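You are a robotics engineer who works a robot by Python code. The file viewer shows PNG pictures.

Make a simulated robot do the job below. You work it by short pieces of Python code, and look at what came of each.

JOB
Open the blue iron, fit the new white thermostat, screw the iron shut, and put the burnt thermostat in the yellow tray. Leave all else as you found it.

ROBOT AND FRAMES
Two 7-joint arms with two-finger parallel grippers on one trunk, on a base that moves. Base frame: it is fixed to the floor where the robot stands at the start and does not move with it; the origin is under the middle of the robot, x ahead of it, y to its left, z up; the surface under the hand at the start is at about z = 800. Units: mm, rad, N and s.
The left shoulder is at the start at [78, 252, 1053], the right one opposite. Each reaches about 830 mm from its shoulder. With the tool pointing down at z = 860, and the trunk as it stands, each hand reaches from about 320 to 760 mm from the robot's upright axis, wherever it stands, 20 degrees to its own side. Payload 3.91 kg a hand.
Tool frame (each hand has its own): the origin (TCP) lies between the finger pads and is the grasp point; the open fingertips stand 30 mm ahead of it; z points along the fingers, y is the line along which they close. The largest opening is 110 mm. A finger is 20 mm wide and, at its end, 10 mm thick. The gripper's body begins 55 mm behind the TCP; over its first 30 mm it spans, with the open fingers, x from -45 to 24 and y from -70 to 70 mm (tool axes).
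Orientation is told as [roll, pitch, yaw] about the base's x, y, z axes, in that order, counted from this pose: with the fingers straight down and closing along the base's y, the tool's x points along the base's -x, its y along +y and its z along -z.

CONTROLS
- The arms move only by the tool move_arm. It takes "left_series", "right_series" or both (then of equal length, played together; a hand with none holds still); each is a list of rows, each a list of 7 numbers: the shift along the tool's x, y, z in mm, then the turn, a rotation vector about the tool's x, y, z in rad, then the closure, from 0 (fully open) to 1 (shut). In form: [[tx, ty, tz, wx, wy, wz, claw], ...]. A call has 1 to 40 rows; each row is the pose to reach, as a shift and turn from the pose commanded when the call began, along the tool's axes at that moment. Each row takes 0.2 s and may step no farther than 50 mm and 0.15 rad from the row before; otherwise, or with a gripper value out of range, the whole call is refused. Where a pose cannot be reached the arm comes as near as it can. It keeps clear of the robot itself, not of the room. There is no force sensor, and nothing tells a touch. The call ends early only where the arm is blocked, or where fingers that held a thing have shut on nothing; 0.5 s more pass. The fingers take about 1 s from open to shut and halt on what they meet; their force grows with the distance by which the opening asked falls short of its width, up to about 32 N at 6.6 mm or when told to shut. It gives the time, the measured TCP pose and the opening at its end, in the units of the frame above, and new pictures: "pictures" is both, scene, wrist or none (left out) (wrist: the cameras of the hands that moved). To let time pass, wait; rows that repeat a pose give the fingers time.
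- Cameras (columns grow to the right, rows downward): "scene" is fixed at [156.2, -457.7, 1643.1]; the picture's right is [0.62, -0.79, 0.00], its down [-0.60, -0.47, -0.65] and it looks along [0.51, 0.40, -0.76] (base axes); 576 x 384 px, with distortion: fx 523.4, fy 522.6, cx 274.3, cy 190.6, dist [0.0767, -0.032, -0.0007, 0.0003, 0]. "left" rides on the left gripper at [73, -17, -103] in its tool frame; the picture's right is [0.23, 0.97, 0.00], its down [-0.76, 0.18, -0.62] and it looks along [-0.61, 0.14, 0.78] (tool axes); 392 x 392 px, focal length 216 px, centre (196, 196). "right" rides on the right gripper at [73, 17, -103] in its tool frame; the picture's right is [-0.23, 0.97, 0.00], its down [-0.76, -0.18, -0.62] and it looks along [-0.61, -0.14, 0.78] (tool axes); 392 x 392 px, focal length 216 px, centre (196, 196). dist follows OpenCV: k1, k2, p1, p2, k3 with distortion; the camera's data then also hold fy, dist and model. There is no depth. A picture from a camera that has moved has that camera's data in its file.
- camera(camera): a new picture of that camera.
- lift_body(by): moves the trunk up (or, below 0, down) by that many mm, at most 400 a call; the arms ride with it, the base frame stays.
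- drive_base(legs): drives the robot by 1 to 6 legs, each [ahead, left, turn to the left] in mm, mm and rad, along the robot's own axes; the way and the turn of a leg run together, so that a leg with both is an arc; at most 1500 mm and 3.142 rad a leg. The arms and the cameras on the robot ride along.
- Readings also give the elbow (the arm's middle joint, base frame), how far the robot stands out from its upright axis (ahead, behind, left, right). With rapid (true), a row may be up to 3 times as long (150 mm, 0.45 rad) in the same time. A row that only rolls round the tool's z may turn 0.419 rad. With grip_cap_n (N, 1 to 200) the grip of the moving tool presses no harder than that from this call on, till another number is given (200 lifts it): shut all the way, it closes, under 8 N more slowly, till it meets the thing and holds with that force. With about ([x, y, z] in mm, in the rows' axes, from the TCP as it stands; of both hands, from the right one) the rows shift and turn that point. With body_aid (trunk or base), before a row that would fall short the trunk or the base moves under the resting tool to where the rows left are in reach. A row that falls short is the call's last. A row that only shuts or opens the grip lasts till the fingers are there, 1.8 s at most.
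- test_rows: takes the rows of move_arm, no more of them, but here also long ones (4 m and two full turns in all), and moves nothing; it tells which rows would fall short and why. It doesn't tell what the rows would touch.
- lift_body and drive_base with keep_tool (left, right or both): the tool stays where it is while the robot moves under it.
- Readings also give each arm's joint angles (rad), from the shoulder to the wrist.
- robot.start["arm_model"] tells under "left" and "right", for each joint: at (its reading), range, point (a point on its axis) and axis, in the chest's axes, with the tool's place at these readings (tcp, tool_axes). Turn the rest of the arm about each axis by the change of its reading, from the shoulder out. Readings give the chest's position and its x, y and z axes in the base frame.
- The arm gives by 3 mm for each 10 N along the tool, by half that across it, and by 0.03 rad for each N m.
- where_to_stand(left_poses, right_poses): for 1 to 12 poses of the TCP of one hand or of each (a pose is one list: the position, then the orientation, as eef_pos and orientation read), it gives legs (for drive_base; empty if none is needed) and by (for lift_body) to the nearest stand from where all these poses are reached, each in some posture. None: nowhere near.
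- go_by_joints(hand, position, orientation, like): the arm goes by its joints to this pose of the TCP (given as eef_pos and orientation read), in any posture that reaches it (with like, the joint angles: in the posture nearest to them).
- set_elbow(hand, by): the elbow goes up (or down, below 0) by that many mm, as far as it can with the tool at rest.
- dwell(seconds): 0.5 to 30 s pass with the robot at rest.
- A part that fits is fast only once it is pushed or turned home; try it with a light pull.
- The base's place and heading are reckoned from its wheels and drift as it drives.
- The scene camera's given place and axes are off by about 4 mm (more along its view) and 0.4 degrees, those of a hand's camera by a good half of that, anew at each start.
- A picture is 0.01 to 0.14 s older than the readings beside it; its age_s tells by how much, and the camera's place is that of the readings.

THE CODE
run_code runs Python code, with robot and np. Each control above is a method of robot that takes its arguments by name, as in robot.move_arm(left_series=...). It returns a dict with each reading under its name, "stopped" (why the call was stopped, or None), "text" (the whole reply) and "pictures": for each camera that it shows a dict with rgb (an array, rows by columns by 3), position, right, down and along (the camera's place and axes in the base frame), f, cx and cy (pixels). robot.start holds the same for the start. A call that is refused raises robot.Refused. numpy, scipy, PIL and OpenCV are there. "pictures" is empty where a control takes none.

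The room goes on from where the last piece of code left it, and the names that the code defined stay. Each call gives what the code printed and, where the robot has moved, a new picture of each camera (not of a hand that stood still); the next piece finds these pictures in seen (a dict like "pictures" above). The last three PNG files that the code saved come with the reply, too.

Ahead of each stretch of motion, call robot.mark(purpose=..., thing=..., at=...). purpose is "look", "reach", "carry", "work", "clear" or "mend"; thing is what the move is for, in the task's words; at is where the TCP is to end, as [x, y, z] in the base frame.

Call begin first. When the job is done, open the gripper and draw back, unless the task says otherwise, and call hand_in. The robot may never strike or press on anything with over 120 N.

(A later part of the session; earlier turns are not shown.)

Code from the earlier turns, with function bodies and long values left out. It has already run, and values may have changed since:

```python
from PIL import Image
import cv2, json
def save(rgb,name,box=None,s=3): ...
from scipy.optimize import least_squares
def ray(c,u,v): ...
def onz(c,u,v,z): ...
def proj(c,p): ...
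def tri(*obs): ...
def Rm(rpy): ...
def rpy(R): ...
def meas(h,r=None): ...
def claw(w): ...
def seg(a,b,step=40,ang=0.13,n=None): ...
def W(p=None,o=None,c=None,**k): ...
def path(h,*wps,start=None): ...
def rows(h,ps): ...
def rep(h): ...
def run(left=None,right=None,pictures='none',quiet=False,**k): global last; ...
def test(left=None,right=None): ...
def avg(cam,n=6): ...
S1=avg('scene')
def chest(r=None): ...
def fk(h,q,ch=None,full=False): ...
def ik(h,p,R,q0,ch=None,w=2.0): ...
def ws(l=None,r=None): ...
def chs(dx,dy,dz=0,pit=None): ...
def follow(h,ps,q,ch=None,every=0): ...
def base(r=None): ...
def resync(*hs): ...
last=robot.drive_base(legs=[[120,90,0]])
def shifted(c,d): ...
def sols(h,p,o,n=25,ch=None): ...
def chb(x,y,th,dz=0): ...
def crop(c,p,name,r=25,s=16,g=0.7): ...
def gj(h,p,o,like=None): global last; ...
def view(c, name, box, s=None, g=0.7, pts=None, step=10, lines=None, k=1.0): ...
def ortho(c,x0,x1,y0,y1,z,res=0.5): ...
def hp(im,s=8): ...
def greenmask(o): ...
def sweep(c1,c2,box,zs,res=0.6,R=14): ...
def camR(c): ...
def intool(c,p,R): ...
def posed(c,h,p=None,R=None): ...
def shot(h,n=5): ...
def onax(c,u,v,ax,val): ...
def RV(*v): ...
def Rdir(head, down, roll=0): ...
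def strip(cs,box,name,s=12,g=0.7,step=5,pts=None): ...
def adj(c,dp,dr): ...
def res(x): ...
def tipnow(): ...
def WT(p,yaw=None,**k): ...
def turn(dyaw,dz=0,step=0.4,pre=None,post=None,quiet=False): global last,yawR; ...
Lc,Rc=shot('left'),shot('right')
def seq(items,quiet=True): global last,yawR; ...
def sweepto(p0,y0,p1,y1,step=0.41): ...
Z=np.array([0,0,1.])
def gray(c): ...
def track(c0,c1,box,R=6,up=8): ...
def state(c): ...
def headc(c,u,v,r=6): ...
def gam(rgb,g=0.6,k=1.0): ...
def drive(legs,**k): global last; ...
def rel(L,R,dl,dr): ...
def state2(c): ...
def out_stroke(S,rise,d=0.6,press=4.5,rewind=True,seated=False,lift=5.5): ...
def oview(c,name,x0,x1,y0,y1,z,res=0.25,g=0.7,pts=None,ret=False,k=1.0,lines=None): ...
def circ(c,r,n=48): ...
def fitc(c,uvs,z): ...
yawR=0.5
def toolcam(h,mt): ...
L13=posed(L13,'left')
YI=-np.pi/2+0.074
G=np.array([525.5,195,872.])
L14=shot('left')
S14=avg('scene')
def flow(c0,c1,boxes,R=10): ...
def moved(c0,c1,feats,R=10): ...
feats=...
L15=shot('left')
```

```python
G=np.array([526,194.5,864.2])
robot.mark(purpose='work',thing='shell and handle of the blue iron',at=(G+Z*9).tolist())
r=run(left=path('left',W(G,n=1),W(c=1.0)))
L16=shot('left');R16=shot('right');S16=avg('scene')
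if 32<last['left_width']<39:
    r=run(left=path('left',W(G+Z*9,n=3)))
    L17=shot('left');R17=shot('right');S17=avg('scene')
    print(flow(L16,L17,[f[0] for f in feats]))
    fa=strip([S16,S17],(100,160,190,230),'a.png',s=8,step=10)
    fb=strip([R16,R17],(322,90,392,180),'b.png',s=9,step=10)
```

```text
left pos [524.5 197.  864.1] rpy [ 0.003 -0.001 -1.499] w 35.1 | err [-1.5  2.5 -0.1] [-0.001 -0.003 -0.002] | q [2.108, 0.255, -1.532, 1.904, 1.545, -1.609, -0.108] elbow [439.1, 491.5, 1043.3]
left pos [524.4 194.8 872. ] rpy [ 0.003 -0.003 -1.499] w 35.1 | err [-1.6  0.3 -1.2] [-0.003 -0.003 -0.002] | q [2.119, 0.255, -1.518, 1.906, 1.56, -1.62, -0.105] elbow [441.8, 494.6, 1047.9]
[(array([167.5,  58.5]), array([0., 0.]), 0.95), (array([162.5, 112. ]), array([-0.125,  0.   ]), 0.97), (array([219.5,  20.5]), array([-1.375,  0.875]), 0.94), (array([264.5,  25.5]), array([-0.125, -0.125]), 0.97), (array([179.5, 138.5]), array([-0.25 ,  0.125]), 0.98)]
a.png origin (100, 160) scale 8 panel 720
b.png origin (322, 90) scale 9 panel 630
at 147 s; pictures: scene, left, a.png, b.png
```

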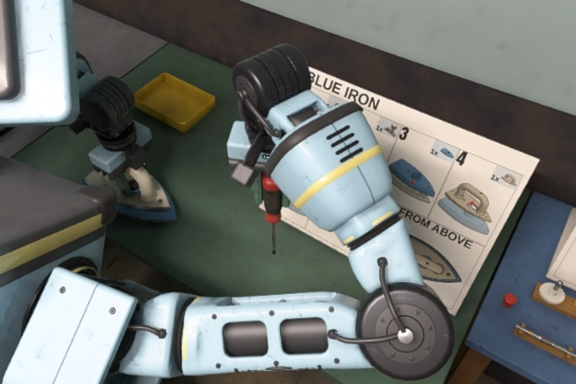

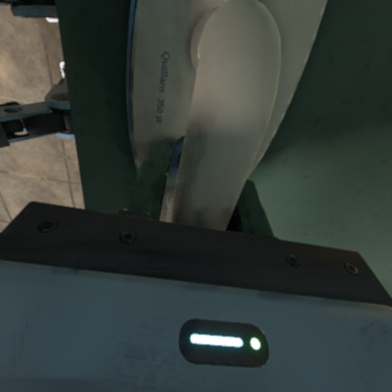

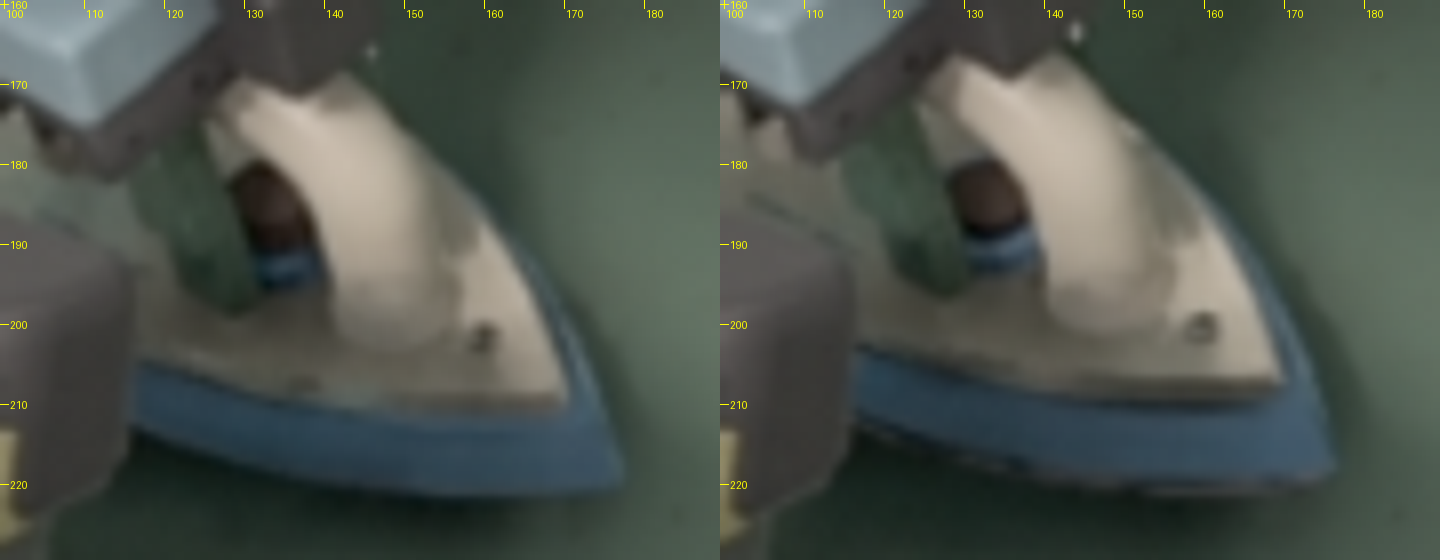

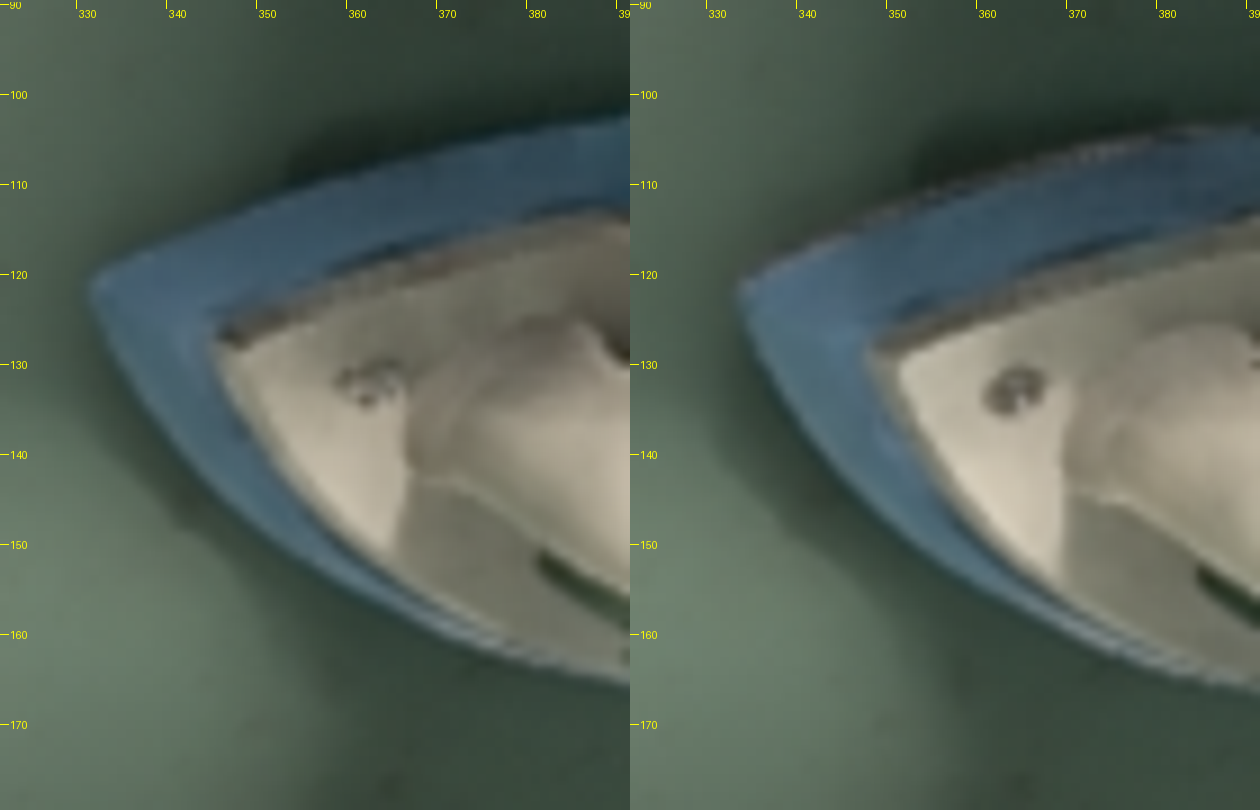

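```python
robot.mark(purpose='carry',thing='shell and handle of the blue iron',at=[655,175,862])
r=run(left=path('left',W(G+Z*30,n=3),W(G+Z*68,n=3)))
L18=shot('left');R18=shot('right');S18=avg('scene')
print(flow(L16,L18,[f[0] for f in feats]))
fa=strip([S16,S18],(100,130,190,230),'a.png',s=8,step=10)
fb=strip([R16,R18],(322,90,392,180),'b.png',s=9,step=10)
PK=np.array([655,178,G[2]])
test(path('left',W(PK+Z*68,step=20),W(PK-Z*8)))
```

```text
left pos [524.8 194.1 931.1] rpy [ 0.003 -0.003 -1.501] w 35.1 | err [-1.2 -0.4 -1.1] [-0.003 -0.003 -0.004] | q [2.203, 0.244, -1.424, 1.881, 1.672, -1.705, -0.106] elbow [441.2, 490.2, 1079.1]
[(array([167.5,  58.5]), array([0., 0.]), 0.96), (array([162.5, 112. ]), array([0.125, 0.   ]), 0.94), (array([219.5,  20.5]), array([-10.   ,   7.125]), -0.15), (array([264.5,  25.5]), array([0.75, 1.75]), 0.25), (array([179.5, 138.5]), array([-1.5 ,  0.75]), 0.85)]
a.png origin (100, 130) scale 8 panel 720
b.png origin (322, 90) scale 9 panel 630
every row is in reach
at 149 s; pictures: scene, left, a.png, b.png
```

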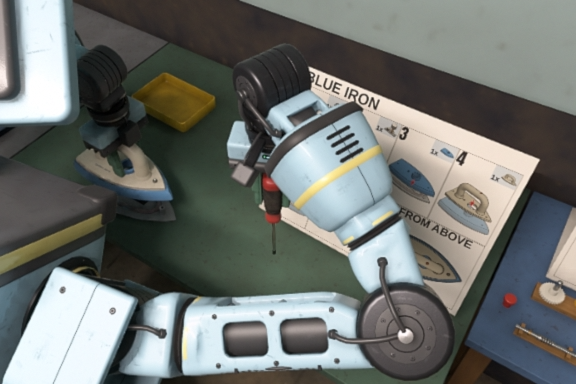

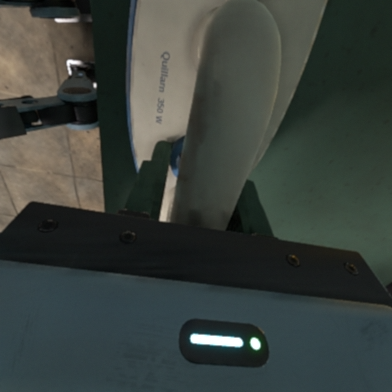

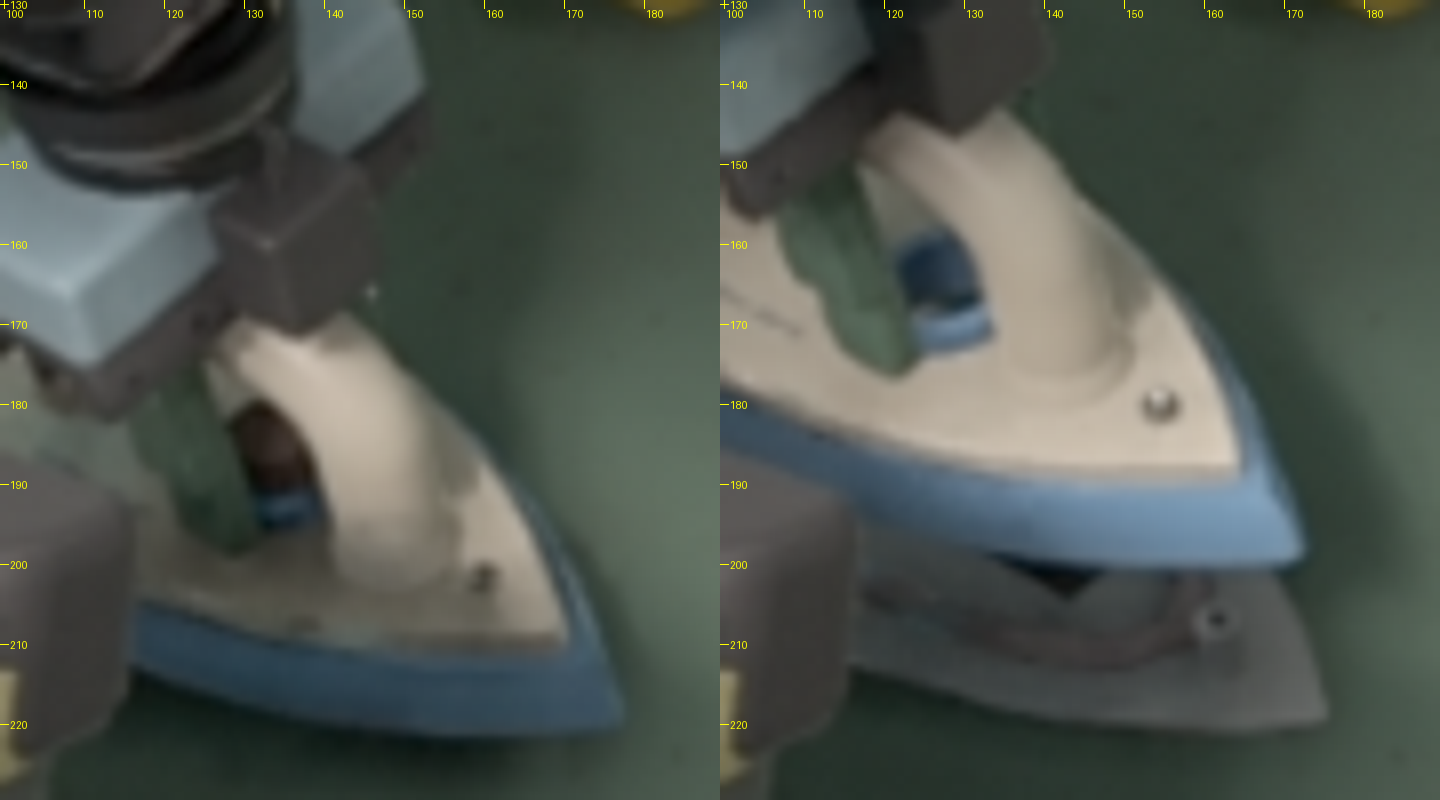

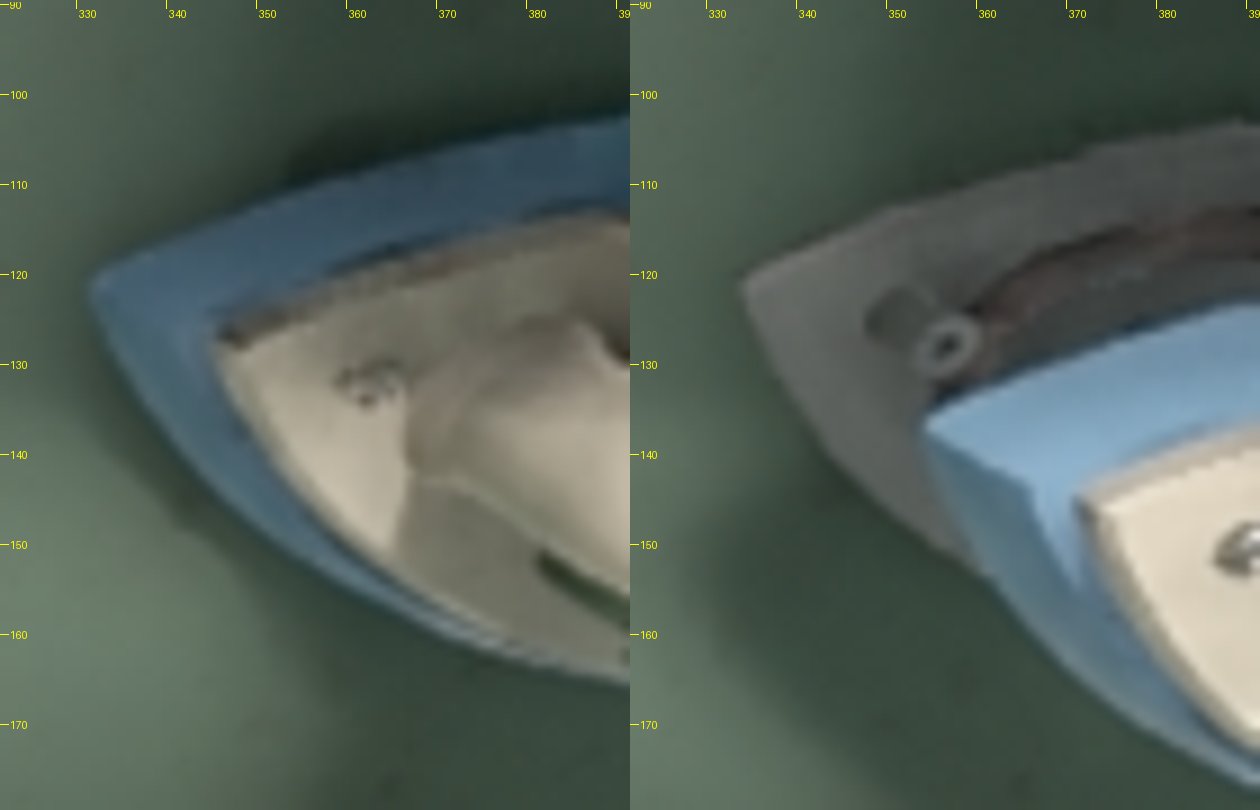

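```python
r=run(left=path('left',W(G+[10,-1,69],n=1),W(PK+[-12,1,68],n=6),W(PK+Z*55,n=1),W(PK+Z*12,n=3),W(PK+Z*2,n=2)))
L19=shot('left');R19=shot('right');S19=avg('scene')
print(flow(L16,L19,[f[0] for f in feats[:2]]))
fa=view(L19,'a.png',(0,0,392,240))
fb=view(S19,'b.png',(80,100,240,240))
```

```text
left pos [653.5 178.3 866.5] rpy [ 0.003 -0.003 -1.499] w 35.1 | err [-1.5  0.3  0.3] [-0.003 -0.003 -0.002] | q [2.115, 0.03, -1.527, 1.292, 1.531, -1.602, -0.496] elbow [460.8, 423.6, 1050.3]
[(array([167.5,  58.5]), array([0.125, 0.   ]), 0.84), (array([162.5, 112. ]), array([0.125, 0.   ]), 0.87)]
a.png origin (0, 0) scale 2
b.png origin (80, 100) scale 6
at 152 s; pictures: scene, left, a.png, b.png
```

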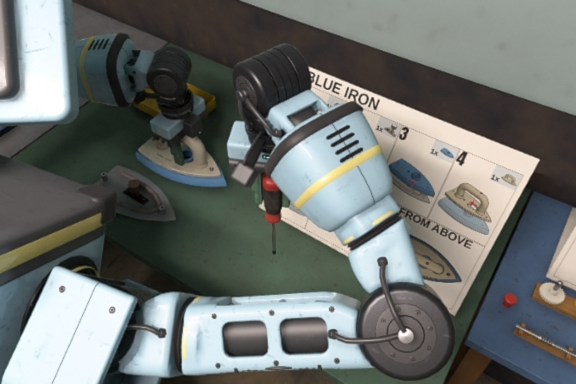

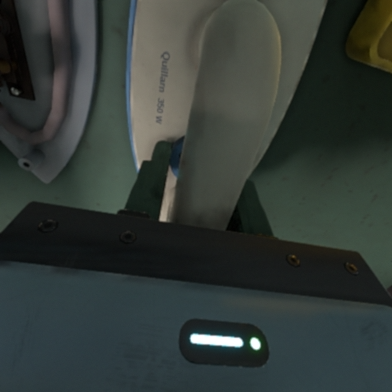

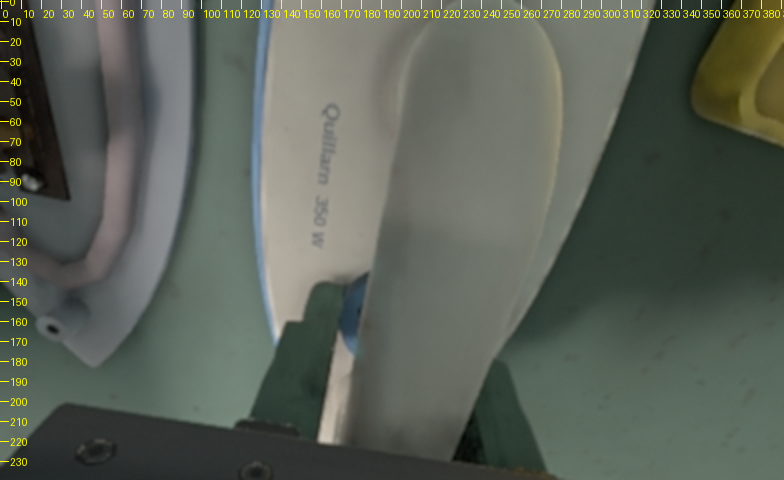

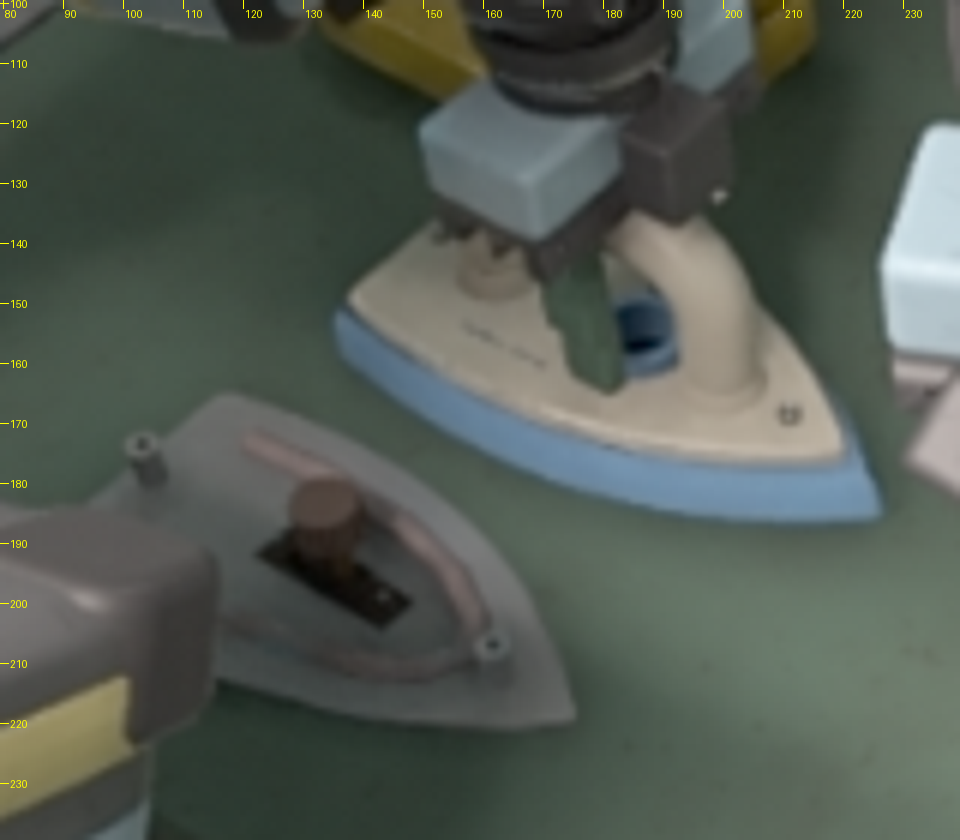

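```python
ft=[((16,152,38,172),818),((36,168,60,186),803),((22,88,40,104),808),((342,36,362,64),800),((358,30,380,62),820)]
r=run(left=path('left',W(PK-Z*5,n=3)))
L20=shot('left');t=moved(L19,L20,ft,R=11)
print(flow(L16,L20,[f[0] for f in feats[:2]]))
```

```text
left pos [655.2 177.4 859.1] rpy [ 0.003 -0.003 -1.499] w 35.1 | err [ 0.2 -0.6 -0.1] [-0.003 -0.003 -0.002] | q [2.101, 0.031, -1.532, 1.292, 1.52, -1.592, -0.496] elbow [462.7, 421.6, 1039.8]
moved [-0.133  0.169 -7.361] cmd [ 0.  0. -7.] res 0.36 [0.92, 0.99, 0.99, 0.94, 0.98]
[(array([167.5,  58.5]), array([0.125, 0.   ]), 0.86), (array([162.5, 112. ]), array([0.125, 0.   ]), 0.88)]
at 153 s; pictures: scene, left
```

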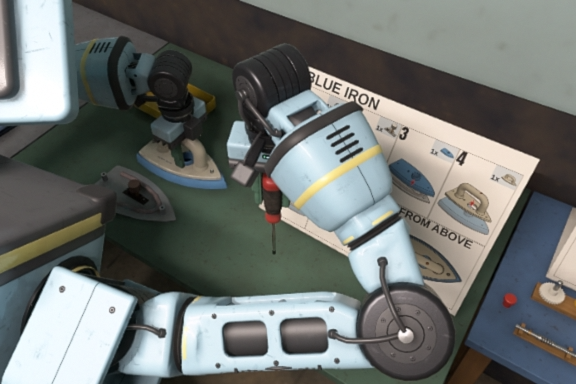

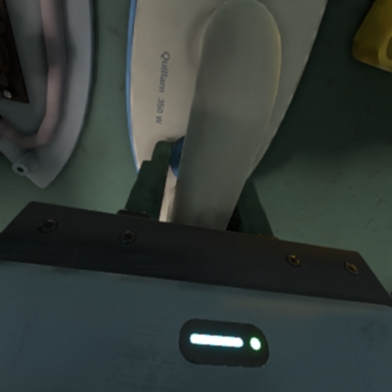

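```python
ft2=[((10,158,32,178),818),((31,173,55,191),803),((16,91,34,107),808),((348,39,368,67),800),((364,33,384,65),820)]
r=run(left=path('left',W(PK-Z*8,n=2)))
L21=shot('left');t=moved(L20,L21,ft2,R=7)
print(flow(L16,L21,[f[0] for f in feats[:2]]))
```

```text
left pos [655.4 177.3 858.8] rpy [ 0.001  0.001 -1.501] w 35.1 | err [ 0.4 -0.7  2.6] [ 0.001 -0.001 -0.004] | q [2.101, 0.028, -1.532, 1.285, 1.52, -1.593, -0.499] elbow [461.9, 420.7, 1041.4]
moved [-0.035 -0.185 -0.599] cmd [ 0.  0. -3.] res 0.3 [0.97, 1.0, 1.0, 0.97, 0.98]
[(array([167.5,  58.5]), array([0., 0.]), 0.87), (array([162.5, 112. ]), array([0.125, 0.   ]), 0.88)]
at 153 s; pictures: scene
```

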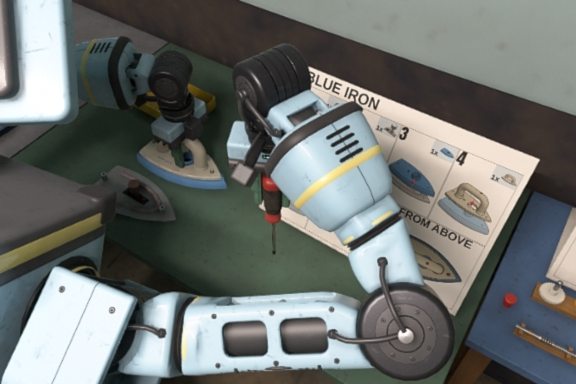

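```python
PK[2]=858.6
robot.mark(purpose='clear',thing='shell and handle of the blue iron',at=(PK+Z*90).tolist())
r=run(left=path('left',W(PK+Z*0.3,n=1),W(c=claw(52)),W(PK+Z*90,n=3)))
L22=shot('left')
YT=0.074
pl=path('left',W([560,190,945],[0,0,-0.6]),W([526,194.5,905],[0,0,YT],claw(44)))
x=test(pl)
if 'every row' in x['text']:
    robot.mark(purpose='reach',thing='burnt thermostat',at=[526,194.5,905])
    r=run(pl)
    L23=shot('left');S23=avg('scene')
    fa=view(L23,'a.png',(70,40,330,190),s=5)
    fb=view(Rc,'b.png',(0,195,60,255))
    fc=view(S23,'c.png',(80,100,240,240))
```

```text
left pos [654.2 177.2 948.6] rpy [ 0.001  0.001 -1.501] w 52.2 | err [-0.8 -0.8  0. ] [ 0.001 -0.001 -0.004] | q [2.246, 0.012, -1.449, 1.246, 1.628, -1.719, -0.511] elbow [460.7, 413.6, 1091.6]
every row is in reach
left pos [522.3 194.8 903.8] rpy [-0.004  0.001  0.07 ] w 44.1 | err [-3.7  0.3 -1.2] [-0.004  0.001 -0.004] | q [2.204, 0.257, -1.513, 1.895, 1.651, -1.616, 1.459] elbow [436.0, 491.6, 1075.8]
a.png origin (70, 40) scale 5
b.png origin (0, 195) scale 16
c.png origin (80, 100) scale 6
at 158 s; pictures: scene, left, a.png, b.png, c.png
```

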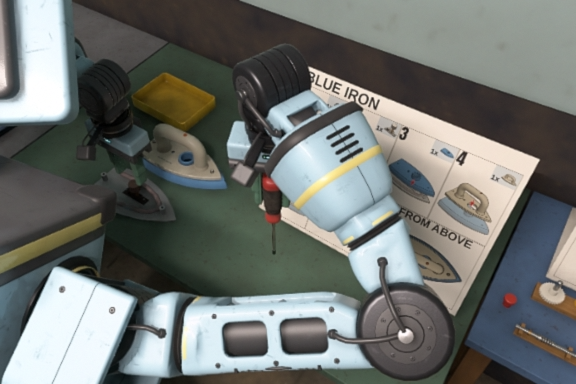

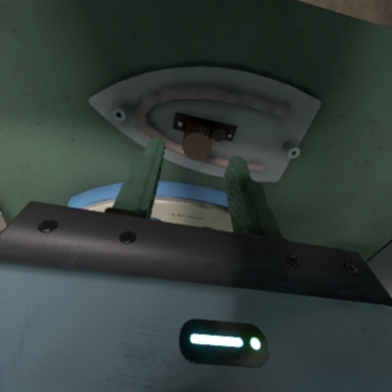

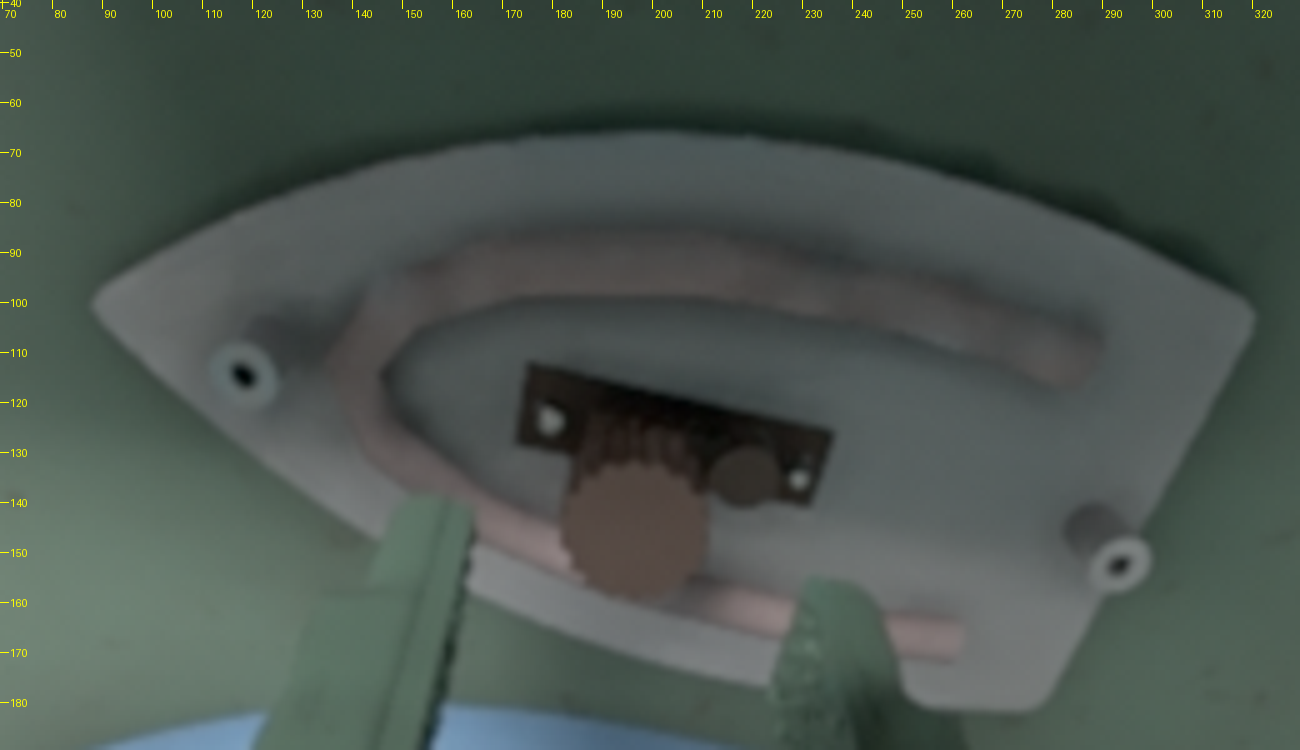

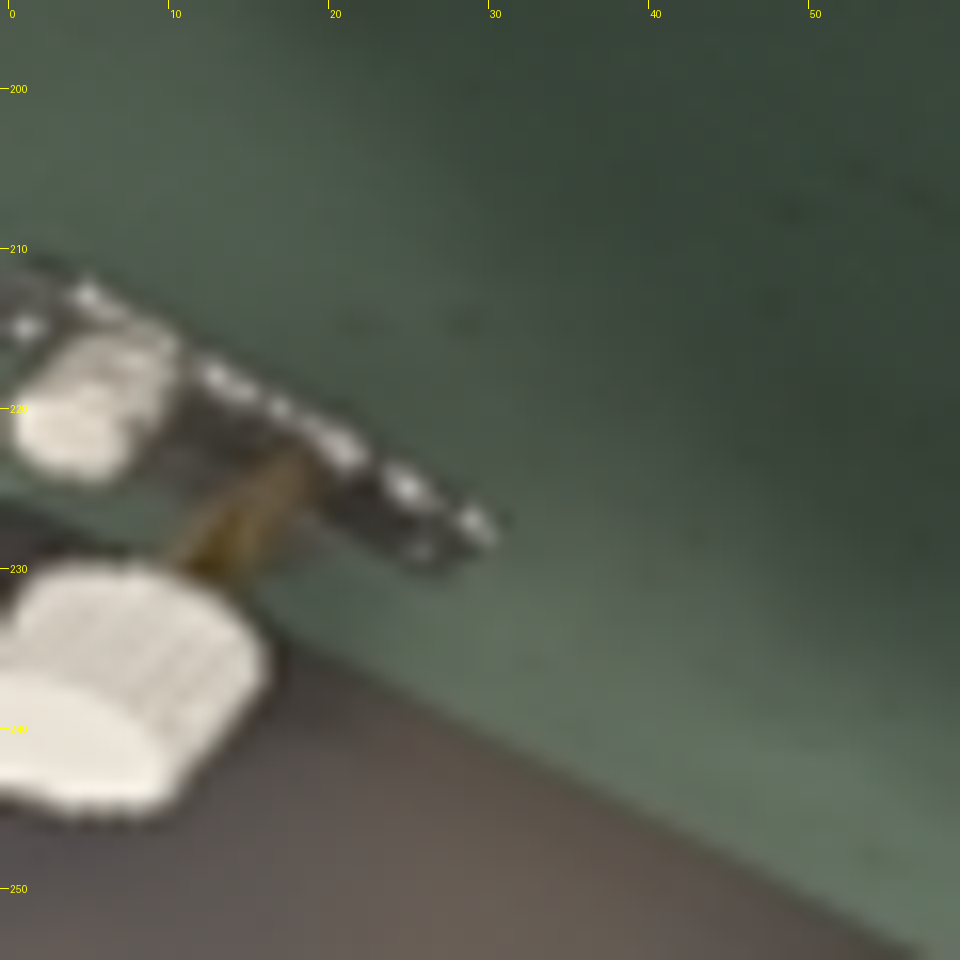

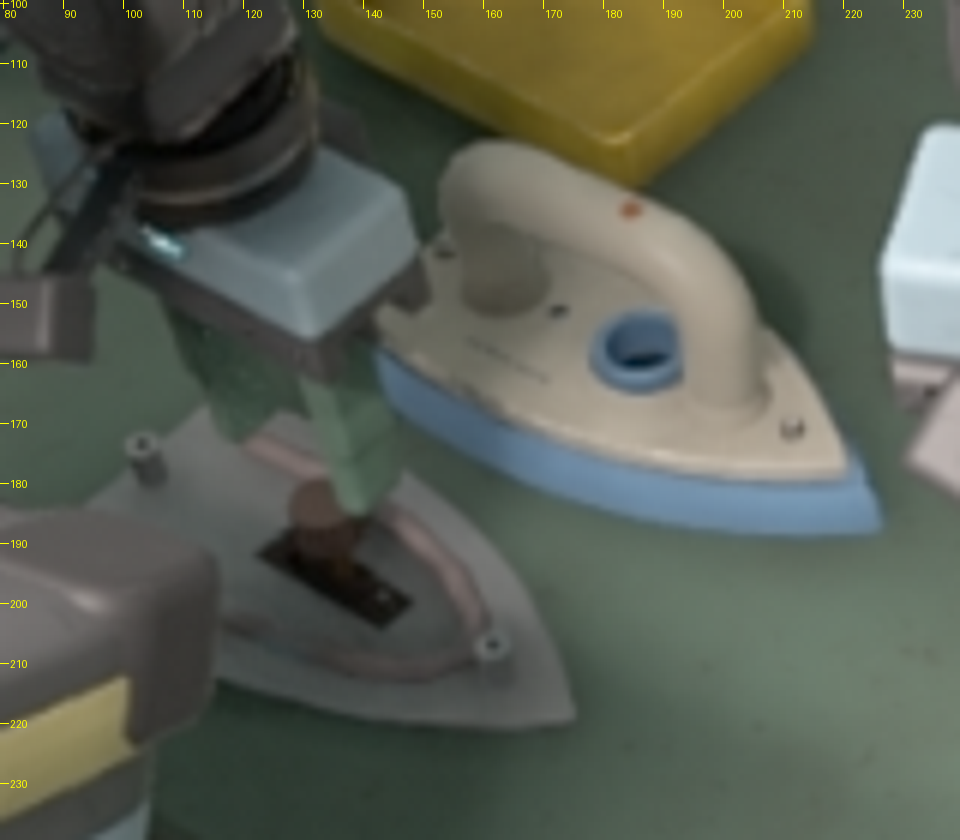

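```python
f1=view(L23,'a.png',(165,105,245,165),step=5,g=0.55)
kn=[fa(*p) for p in[(562,520),(580,480),(640,462),(690,485),(709,535),(690,580),(635,602),(580,575)]]
for z in(850,852.5,855): print(z,fitc(L23,kn,z))
print('front boss',tri((L23,*fa(243,375)),(L19,26,164)))
for z in(815,818): print(onz(L23,*fa(243,375),z),onz(L23,*fa(1119,565),z))
print('pins',onz(L23,*fa(550,420),812),onz(L23,*fa(799,479),812))
print('plate',[onz(L23,*fa(*p),807).round(1) for p in[(528,363),(516,445),(835,430),(811,506)]])
print('corner',tri((L23,*fa(516,445)),(L19,35,99.5)),'tip',tri((L23,*fa(90,303)),(L19,47,183)))
Rc2=posed(Rc,'right',Rc['tp'],Rc['tR'])
print('new',onz(Rc2,30.5,228,799),onz(Rc2,4,212,799),onz(Rc2,18,223.5,800),tri((Rc2,3,240.5),(S1,293,88.5)))
```

```text
a.png origin (165, 105) scale 12
850 (array([526.879, 195.226,  11.851]), 0.45)
852.5 (array([525.733, 194.861,  11.663]), 0.44)
855 (array([524.587, 194.496,  11.476]), 0.43)
front boss (array([531.669, 127.511, 821.682]), [0.4, 0.4])
[534.663 125.564 815.   ] [520.764 293.187 815.   ]
[533.416 126.289 818.   ] [519.733 291.305 818.   ]
pins [527.411 179.134 812.   ] [524.255 227.02  812.   ]
plate [array([520.3, 172.9, 807. ]), array([535.9, 174.3, 807. ]), array([515.1, 231.1, 807. ]), array([530.5, 232.9, 807. ])]
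corner (array([536.076, 174.597, 806.148]), [0.3, 0.3]) tip (array([534.48 ,  95.937, 803.453]), [0.3, 0.3])
new [956.224 147.27  799.   ] [955.361  92.61  799.   ] [962.938 125.118 800.   ] (array([974.274, 126.322, 837.495]), [0.5, 0.5])
at 158 s; pictures: a.png
```

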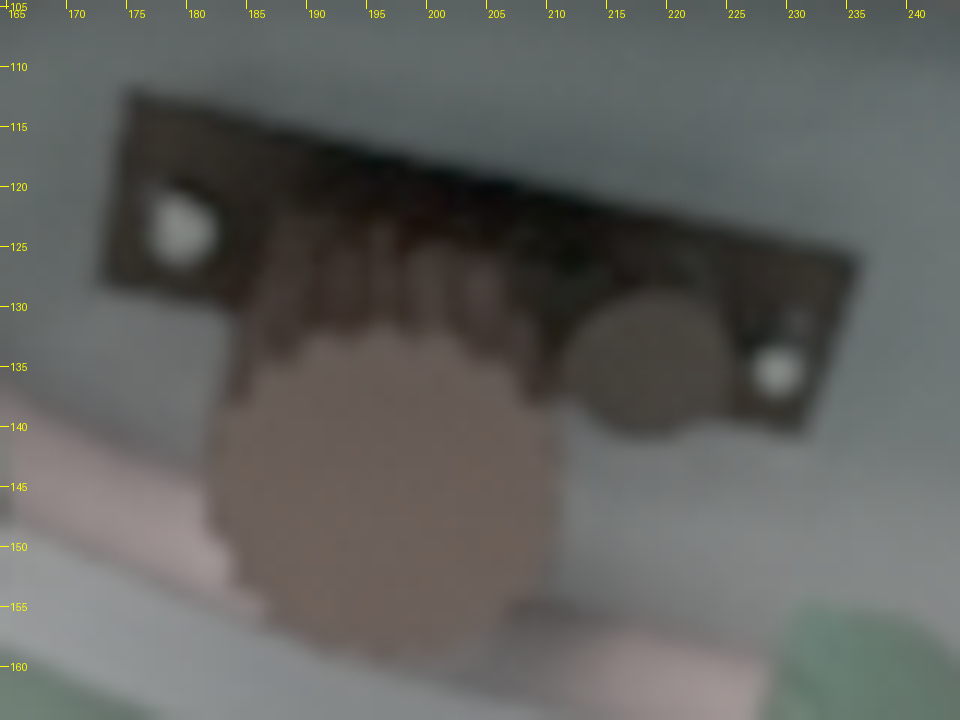

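```python
YT=0.084;T0=np.array([526.3,195,865.])
robot.mark(purpose='reach',thing='burnt thermostat',at=T0.tolist())
r=run(left=path('left',W(T0,[0,0,YT],claw(38),n=3),W(c=1.0)))
L24=shot('left')
if 19<last['left_width']<25:
    robot.mark(purpose='work',thing='burnt thermostat',at=(T0+Z*10).tolist())
    r=run(left=path('left',W(T0+Z*10,n=4)))
    L25=shot('left');S25=avg('scene')
    view(L24,'a.png',(40,50,350,220),s=4);view(L25,'b.png',(40,50,350,220),s=4)
    fc=strip([S23,S25],(90,150,190,230),'c.png',s=7,step=10)
```

```text
left pos [526.9 195.1 863.9] rpy [0.    0.001 0.078] w 21.6 | err [ 0.6  0.1 -1.1] [-0.     0.001 -0.006] | q [2.138, 0.257, -1.566, 1.897, 1.571, -1.574, 1.464] elbow [442.9, 494.2, 1049.2]
left pos [526.8 195.6 874.4] rpy [0.    0.001 0.078] w 21.6 | err [ 0.5  0.6 -0.6] [-0.     0.001 -0.006] | q [2.15, 0.257, -1.55, 1.897, 1.588, -1.587, 1.464] elbow [440.7, 493.4, 1059.5]
a.png origin (40, 50) scale 4
b.png origin (40, 50) scale 4
c.png origin (90, 150) scale 7 panel 700
at 161 s; pictures: scene, left, a.png, b.png, c.png
```

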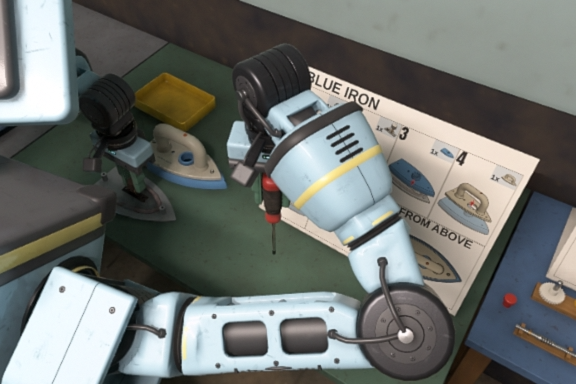

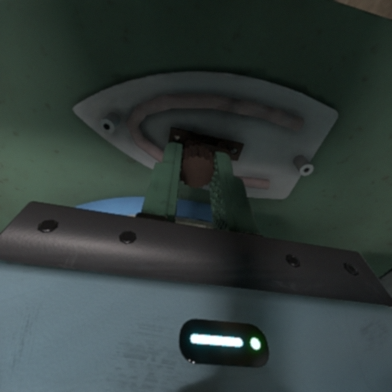

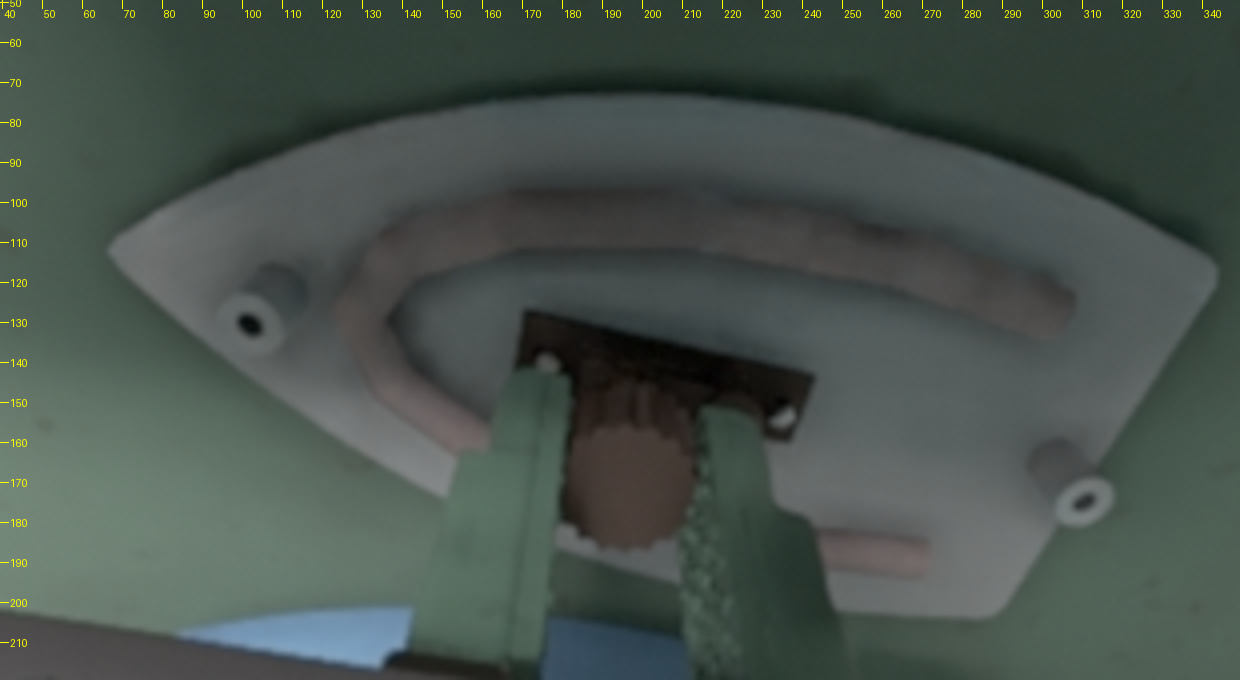

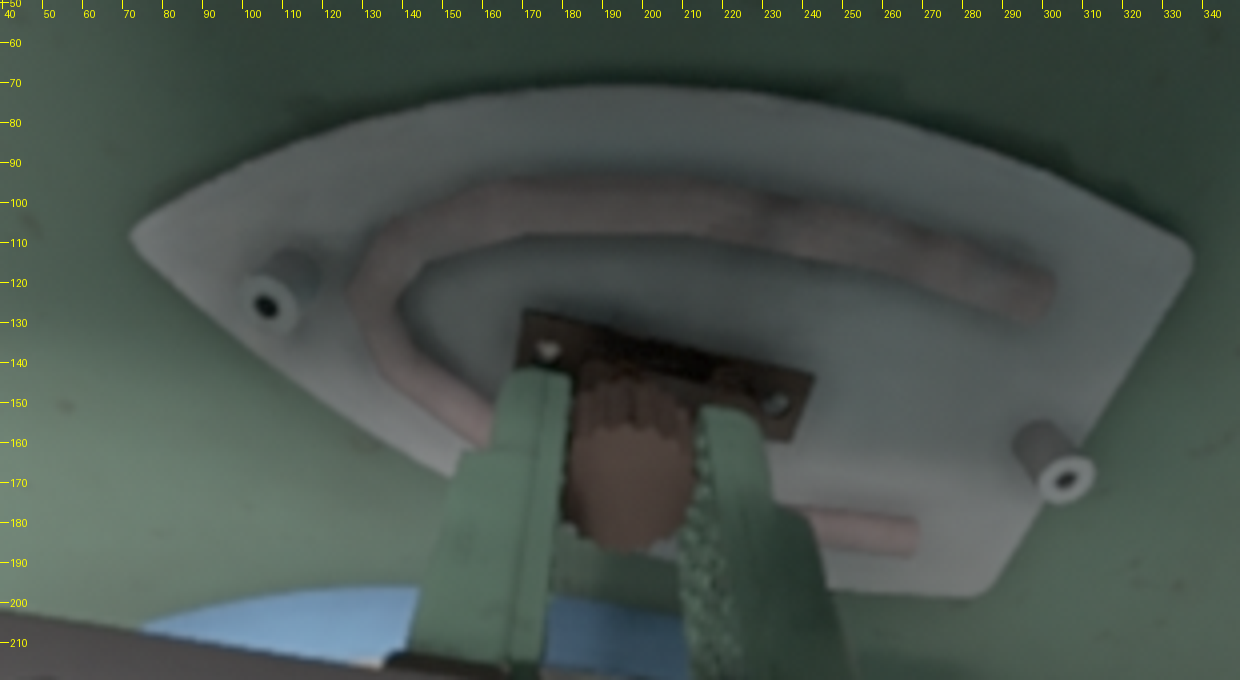

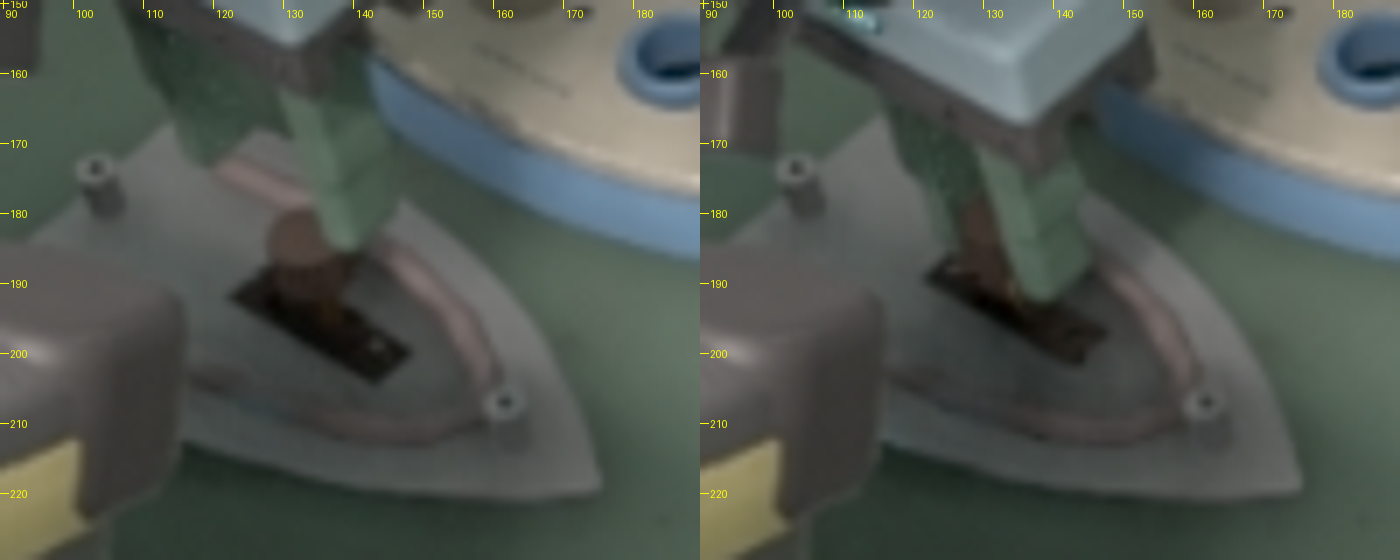

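```python
BP=np.array([495,420,858.])
robot.mark(purpose='carry',thing='burnt thermostat',at=BP.tolist())
test(path('left',W(T0+Z*28),W(BP+Z*30),W(BP)))
r=run(left=path('left',W(T0+Z*24,n=1),W([517,262,895],n=3)))
L26=shot('left')
r=run(left=path('left',W(BP+[2,-15,32],n=4),W(BP+Z*18,n=1),W(BP+Z*3,n=2)))
L27=shot('left')
fa=view(L26,'a.png',(100,85,190,145),step=5)
```

```text
every row is in reach
left pos [516.1 261.8 893.1] rpy [-0.002  0.001  0.078] w 21.6 | err [-0.9 -0.2 -1.9] [-0.002  0.001 -0.006] | q [2.189, 0.454, -1.522, 2.012, 1.639, -1.613, 1.386] elbow [408.6, 549.0, 1066.7]
left pos [493.9 421.8 860.3] rpy [0.    0.001 0.078] w 21.6 | err [-1.1  1.8 -0.7] [-0.     0.001 -0.006] | q [2.096, 0.927, -1.539, 2.122, 1.55, -1.58, 1.018] elbow [288.9, 653.6, 1050.0]
a.png origin (100, 85) scale 11
at 164 s; pictures: scene, left, a.png
```

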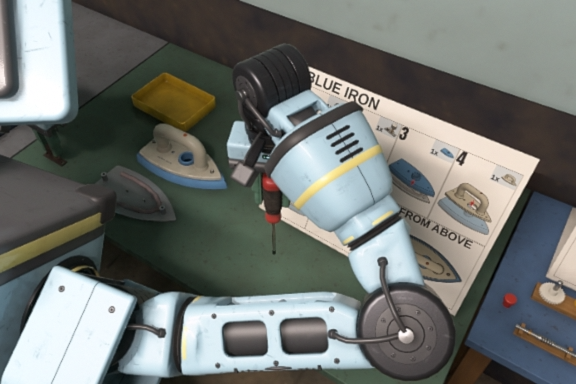

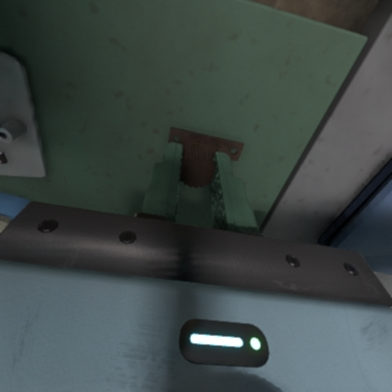

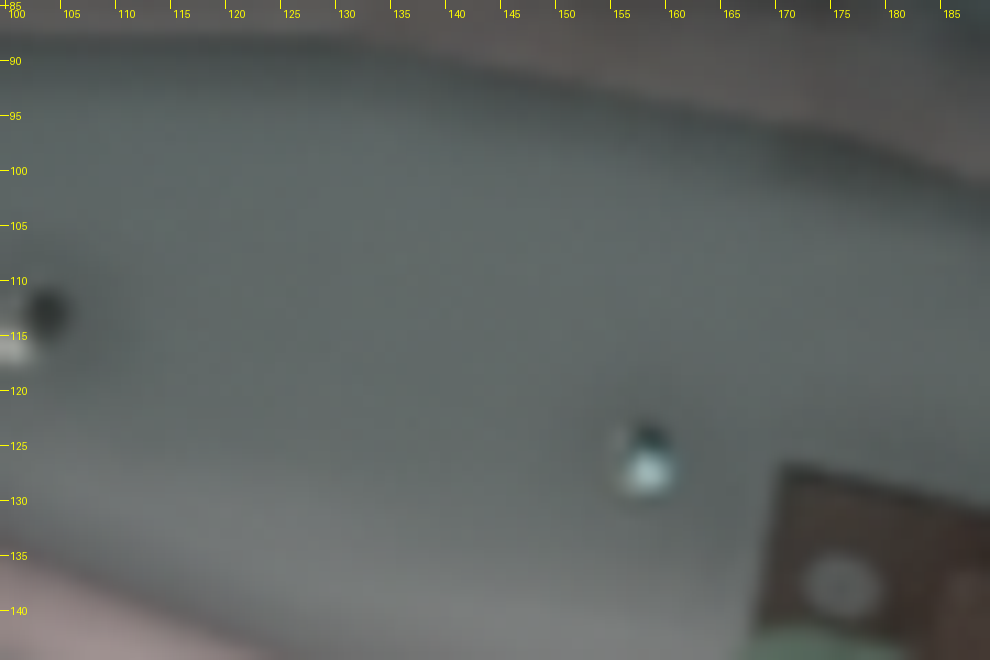

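```python
ft=[((10,116,32,146),808),((32,162,54,186),803),((352,28,376,52),797),((12,46,34,72),803),((250,210,275,228),797)]
r=run(left=path('left',W(BP-Z*1.5,n=2)))
L28=shot('left');t=moved(L27,L28,ft[:4],R=9)
print(track(L24,L28,(165,122,250,160)))
```

```text
left pos [494.1 421.6 860.3] rpy [0.    0.001 0.078] w 21.6 | err [-0.9  1.6  3.8] [-0.     0.001 -0.006] | q [2.096, 0.923, -1.539, 2.119, 1.548, -1.581, 1.018] elbow [288.9, 653.6, 1050.0]
moved [ 0.2   -0.099  0.068] cmd [ 0.   0.  -4.5] res 0.26 [0.99, 1.0, 1.0, 0.99]
(array([-0.25,  0.  ]), 0.85)
at 164 s; pictures: scene
```

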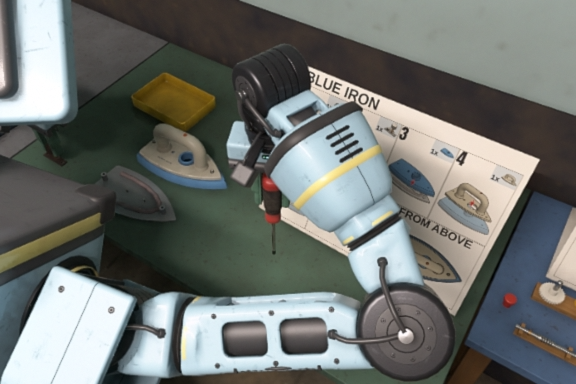

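```python
BP[2]=861
robot.mark(purpose='clear',thing='burnt thermostat',at=(BP+Z*50).tolist())
r=run(left=path('left',W(BP,n=1),W(c=claw(46)),W(BP+Z*50,n=2)))
L29=shot('left',3)
robot.mark(purpose='reach',thing='new white thermostat',at=[880,150,965])
r=run(left=path('left',W([620,448,965],[0,0,0.40],claw(50))))
BASE_W=base()
def legto(x,y,th):
    b=base();d=th-b[2];v=RV(0,0,-(b[2]+d/2))@np.array([x-b[0],y-b[1],0])/np.sinc(d/2/np.pi);return [float(v[0]),float(v[1]),float(d)]
lg=legto(285,20,-0.15);print(lg)
yawR+=drive([lg])
L30=shot('left')
fa=view(L30,'a.png',(110,80,280,220))
```

```text
left pos [494.9 420.8 909.1] rpy [0.    0.001 0.078] w 45.7 | err [-0.1  0.8 -1.9] [-0.     0.001 -0.006] | q [2.217, 0.916, -1.504, 2.108, 1.674, -1.653, 1.021] elbow [290.9, 649.7, 1073.0]
left pos [620.6 448.4 964.3] rpy [ 0.001 -0.003  0.397] w 48.2 | err [ 0.6  0.4 -0.7] [ 0.002 -0.002 -0.003] | q [2.299, 0.661, -1.497, 1.529, 1.686, -1.745, 1.023] elbow [356.4, 601.3, 1099.9]
[156.60025624944313, -82.2824343815224, -0.40800000000000003]
base [125.3    93.2     0.258] -> [283.     18.3    -0.155]
left pos [883.2 147.3 963.7] rpy [-0.006  0.003 -0.012] w 48.2 | err [ 4.692  2.584 -1.3  ] [-0.006  0.003  0.001] | q [2.297, 0.663, -1.494, 1.527, 1.689, -1.744, 1.019] elbow [702.0, 389.3, 1094.1]
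right pos [ 572.1 -371.  1070.7] rpy [ 0.002 -0.002  0.087] w 28.9 | err [ 6.878 -0.105  0.7  ] [ 0.002 -0.002  0.   ] | q [2.625, 1.278, -1.358, 2.189, -1.026, 2.011, -2.33] elbow [380.2, -566.5, 1112.2]
a.png origin (110, 80) scale 5
at 169 s; pictures: scene, right, left, a.png
```

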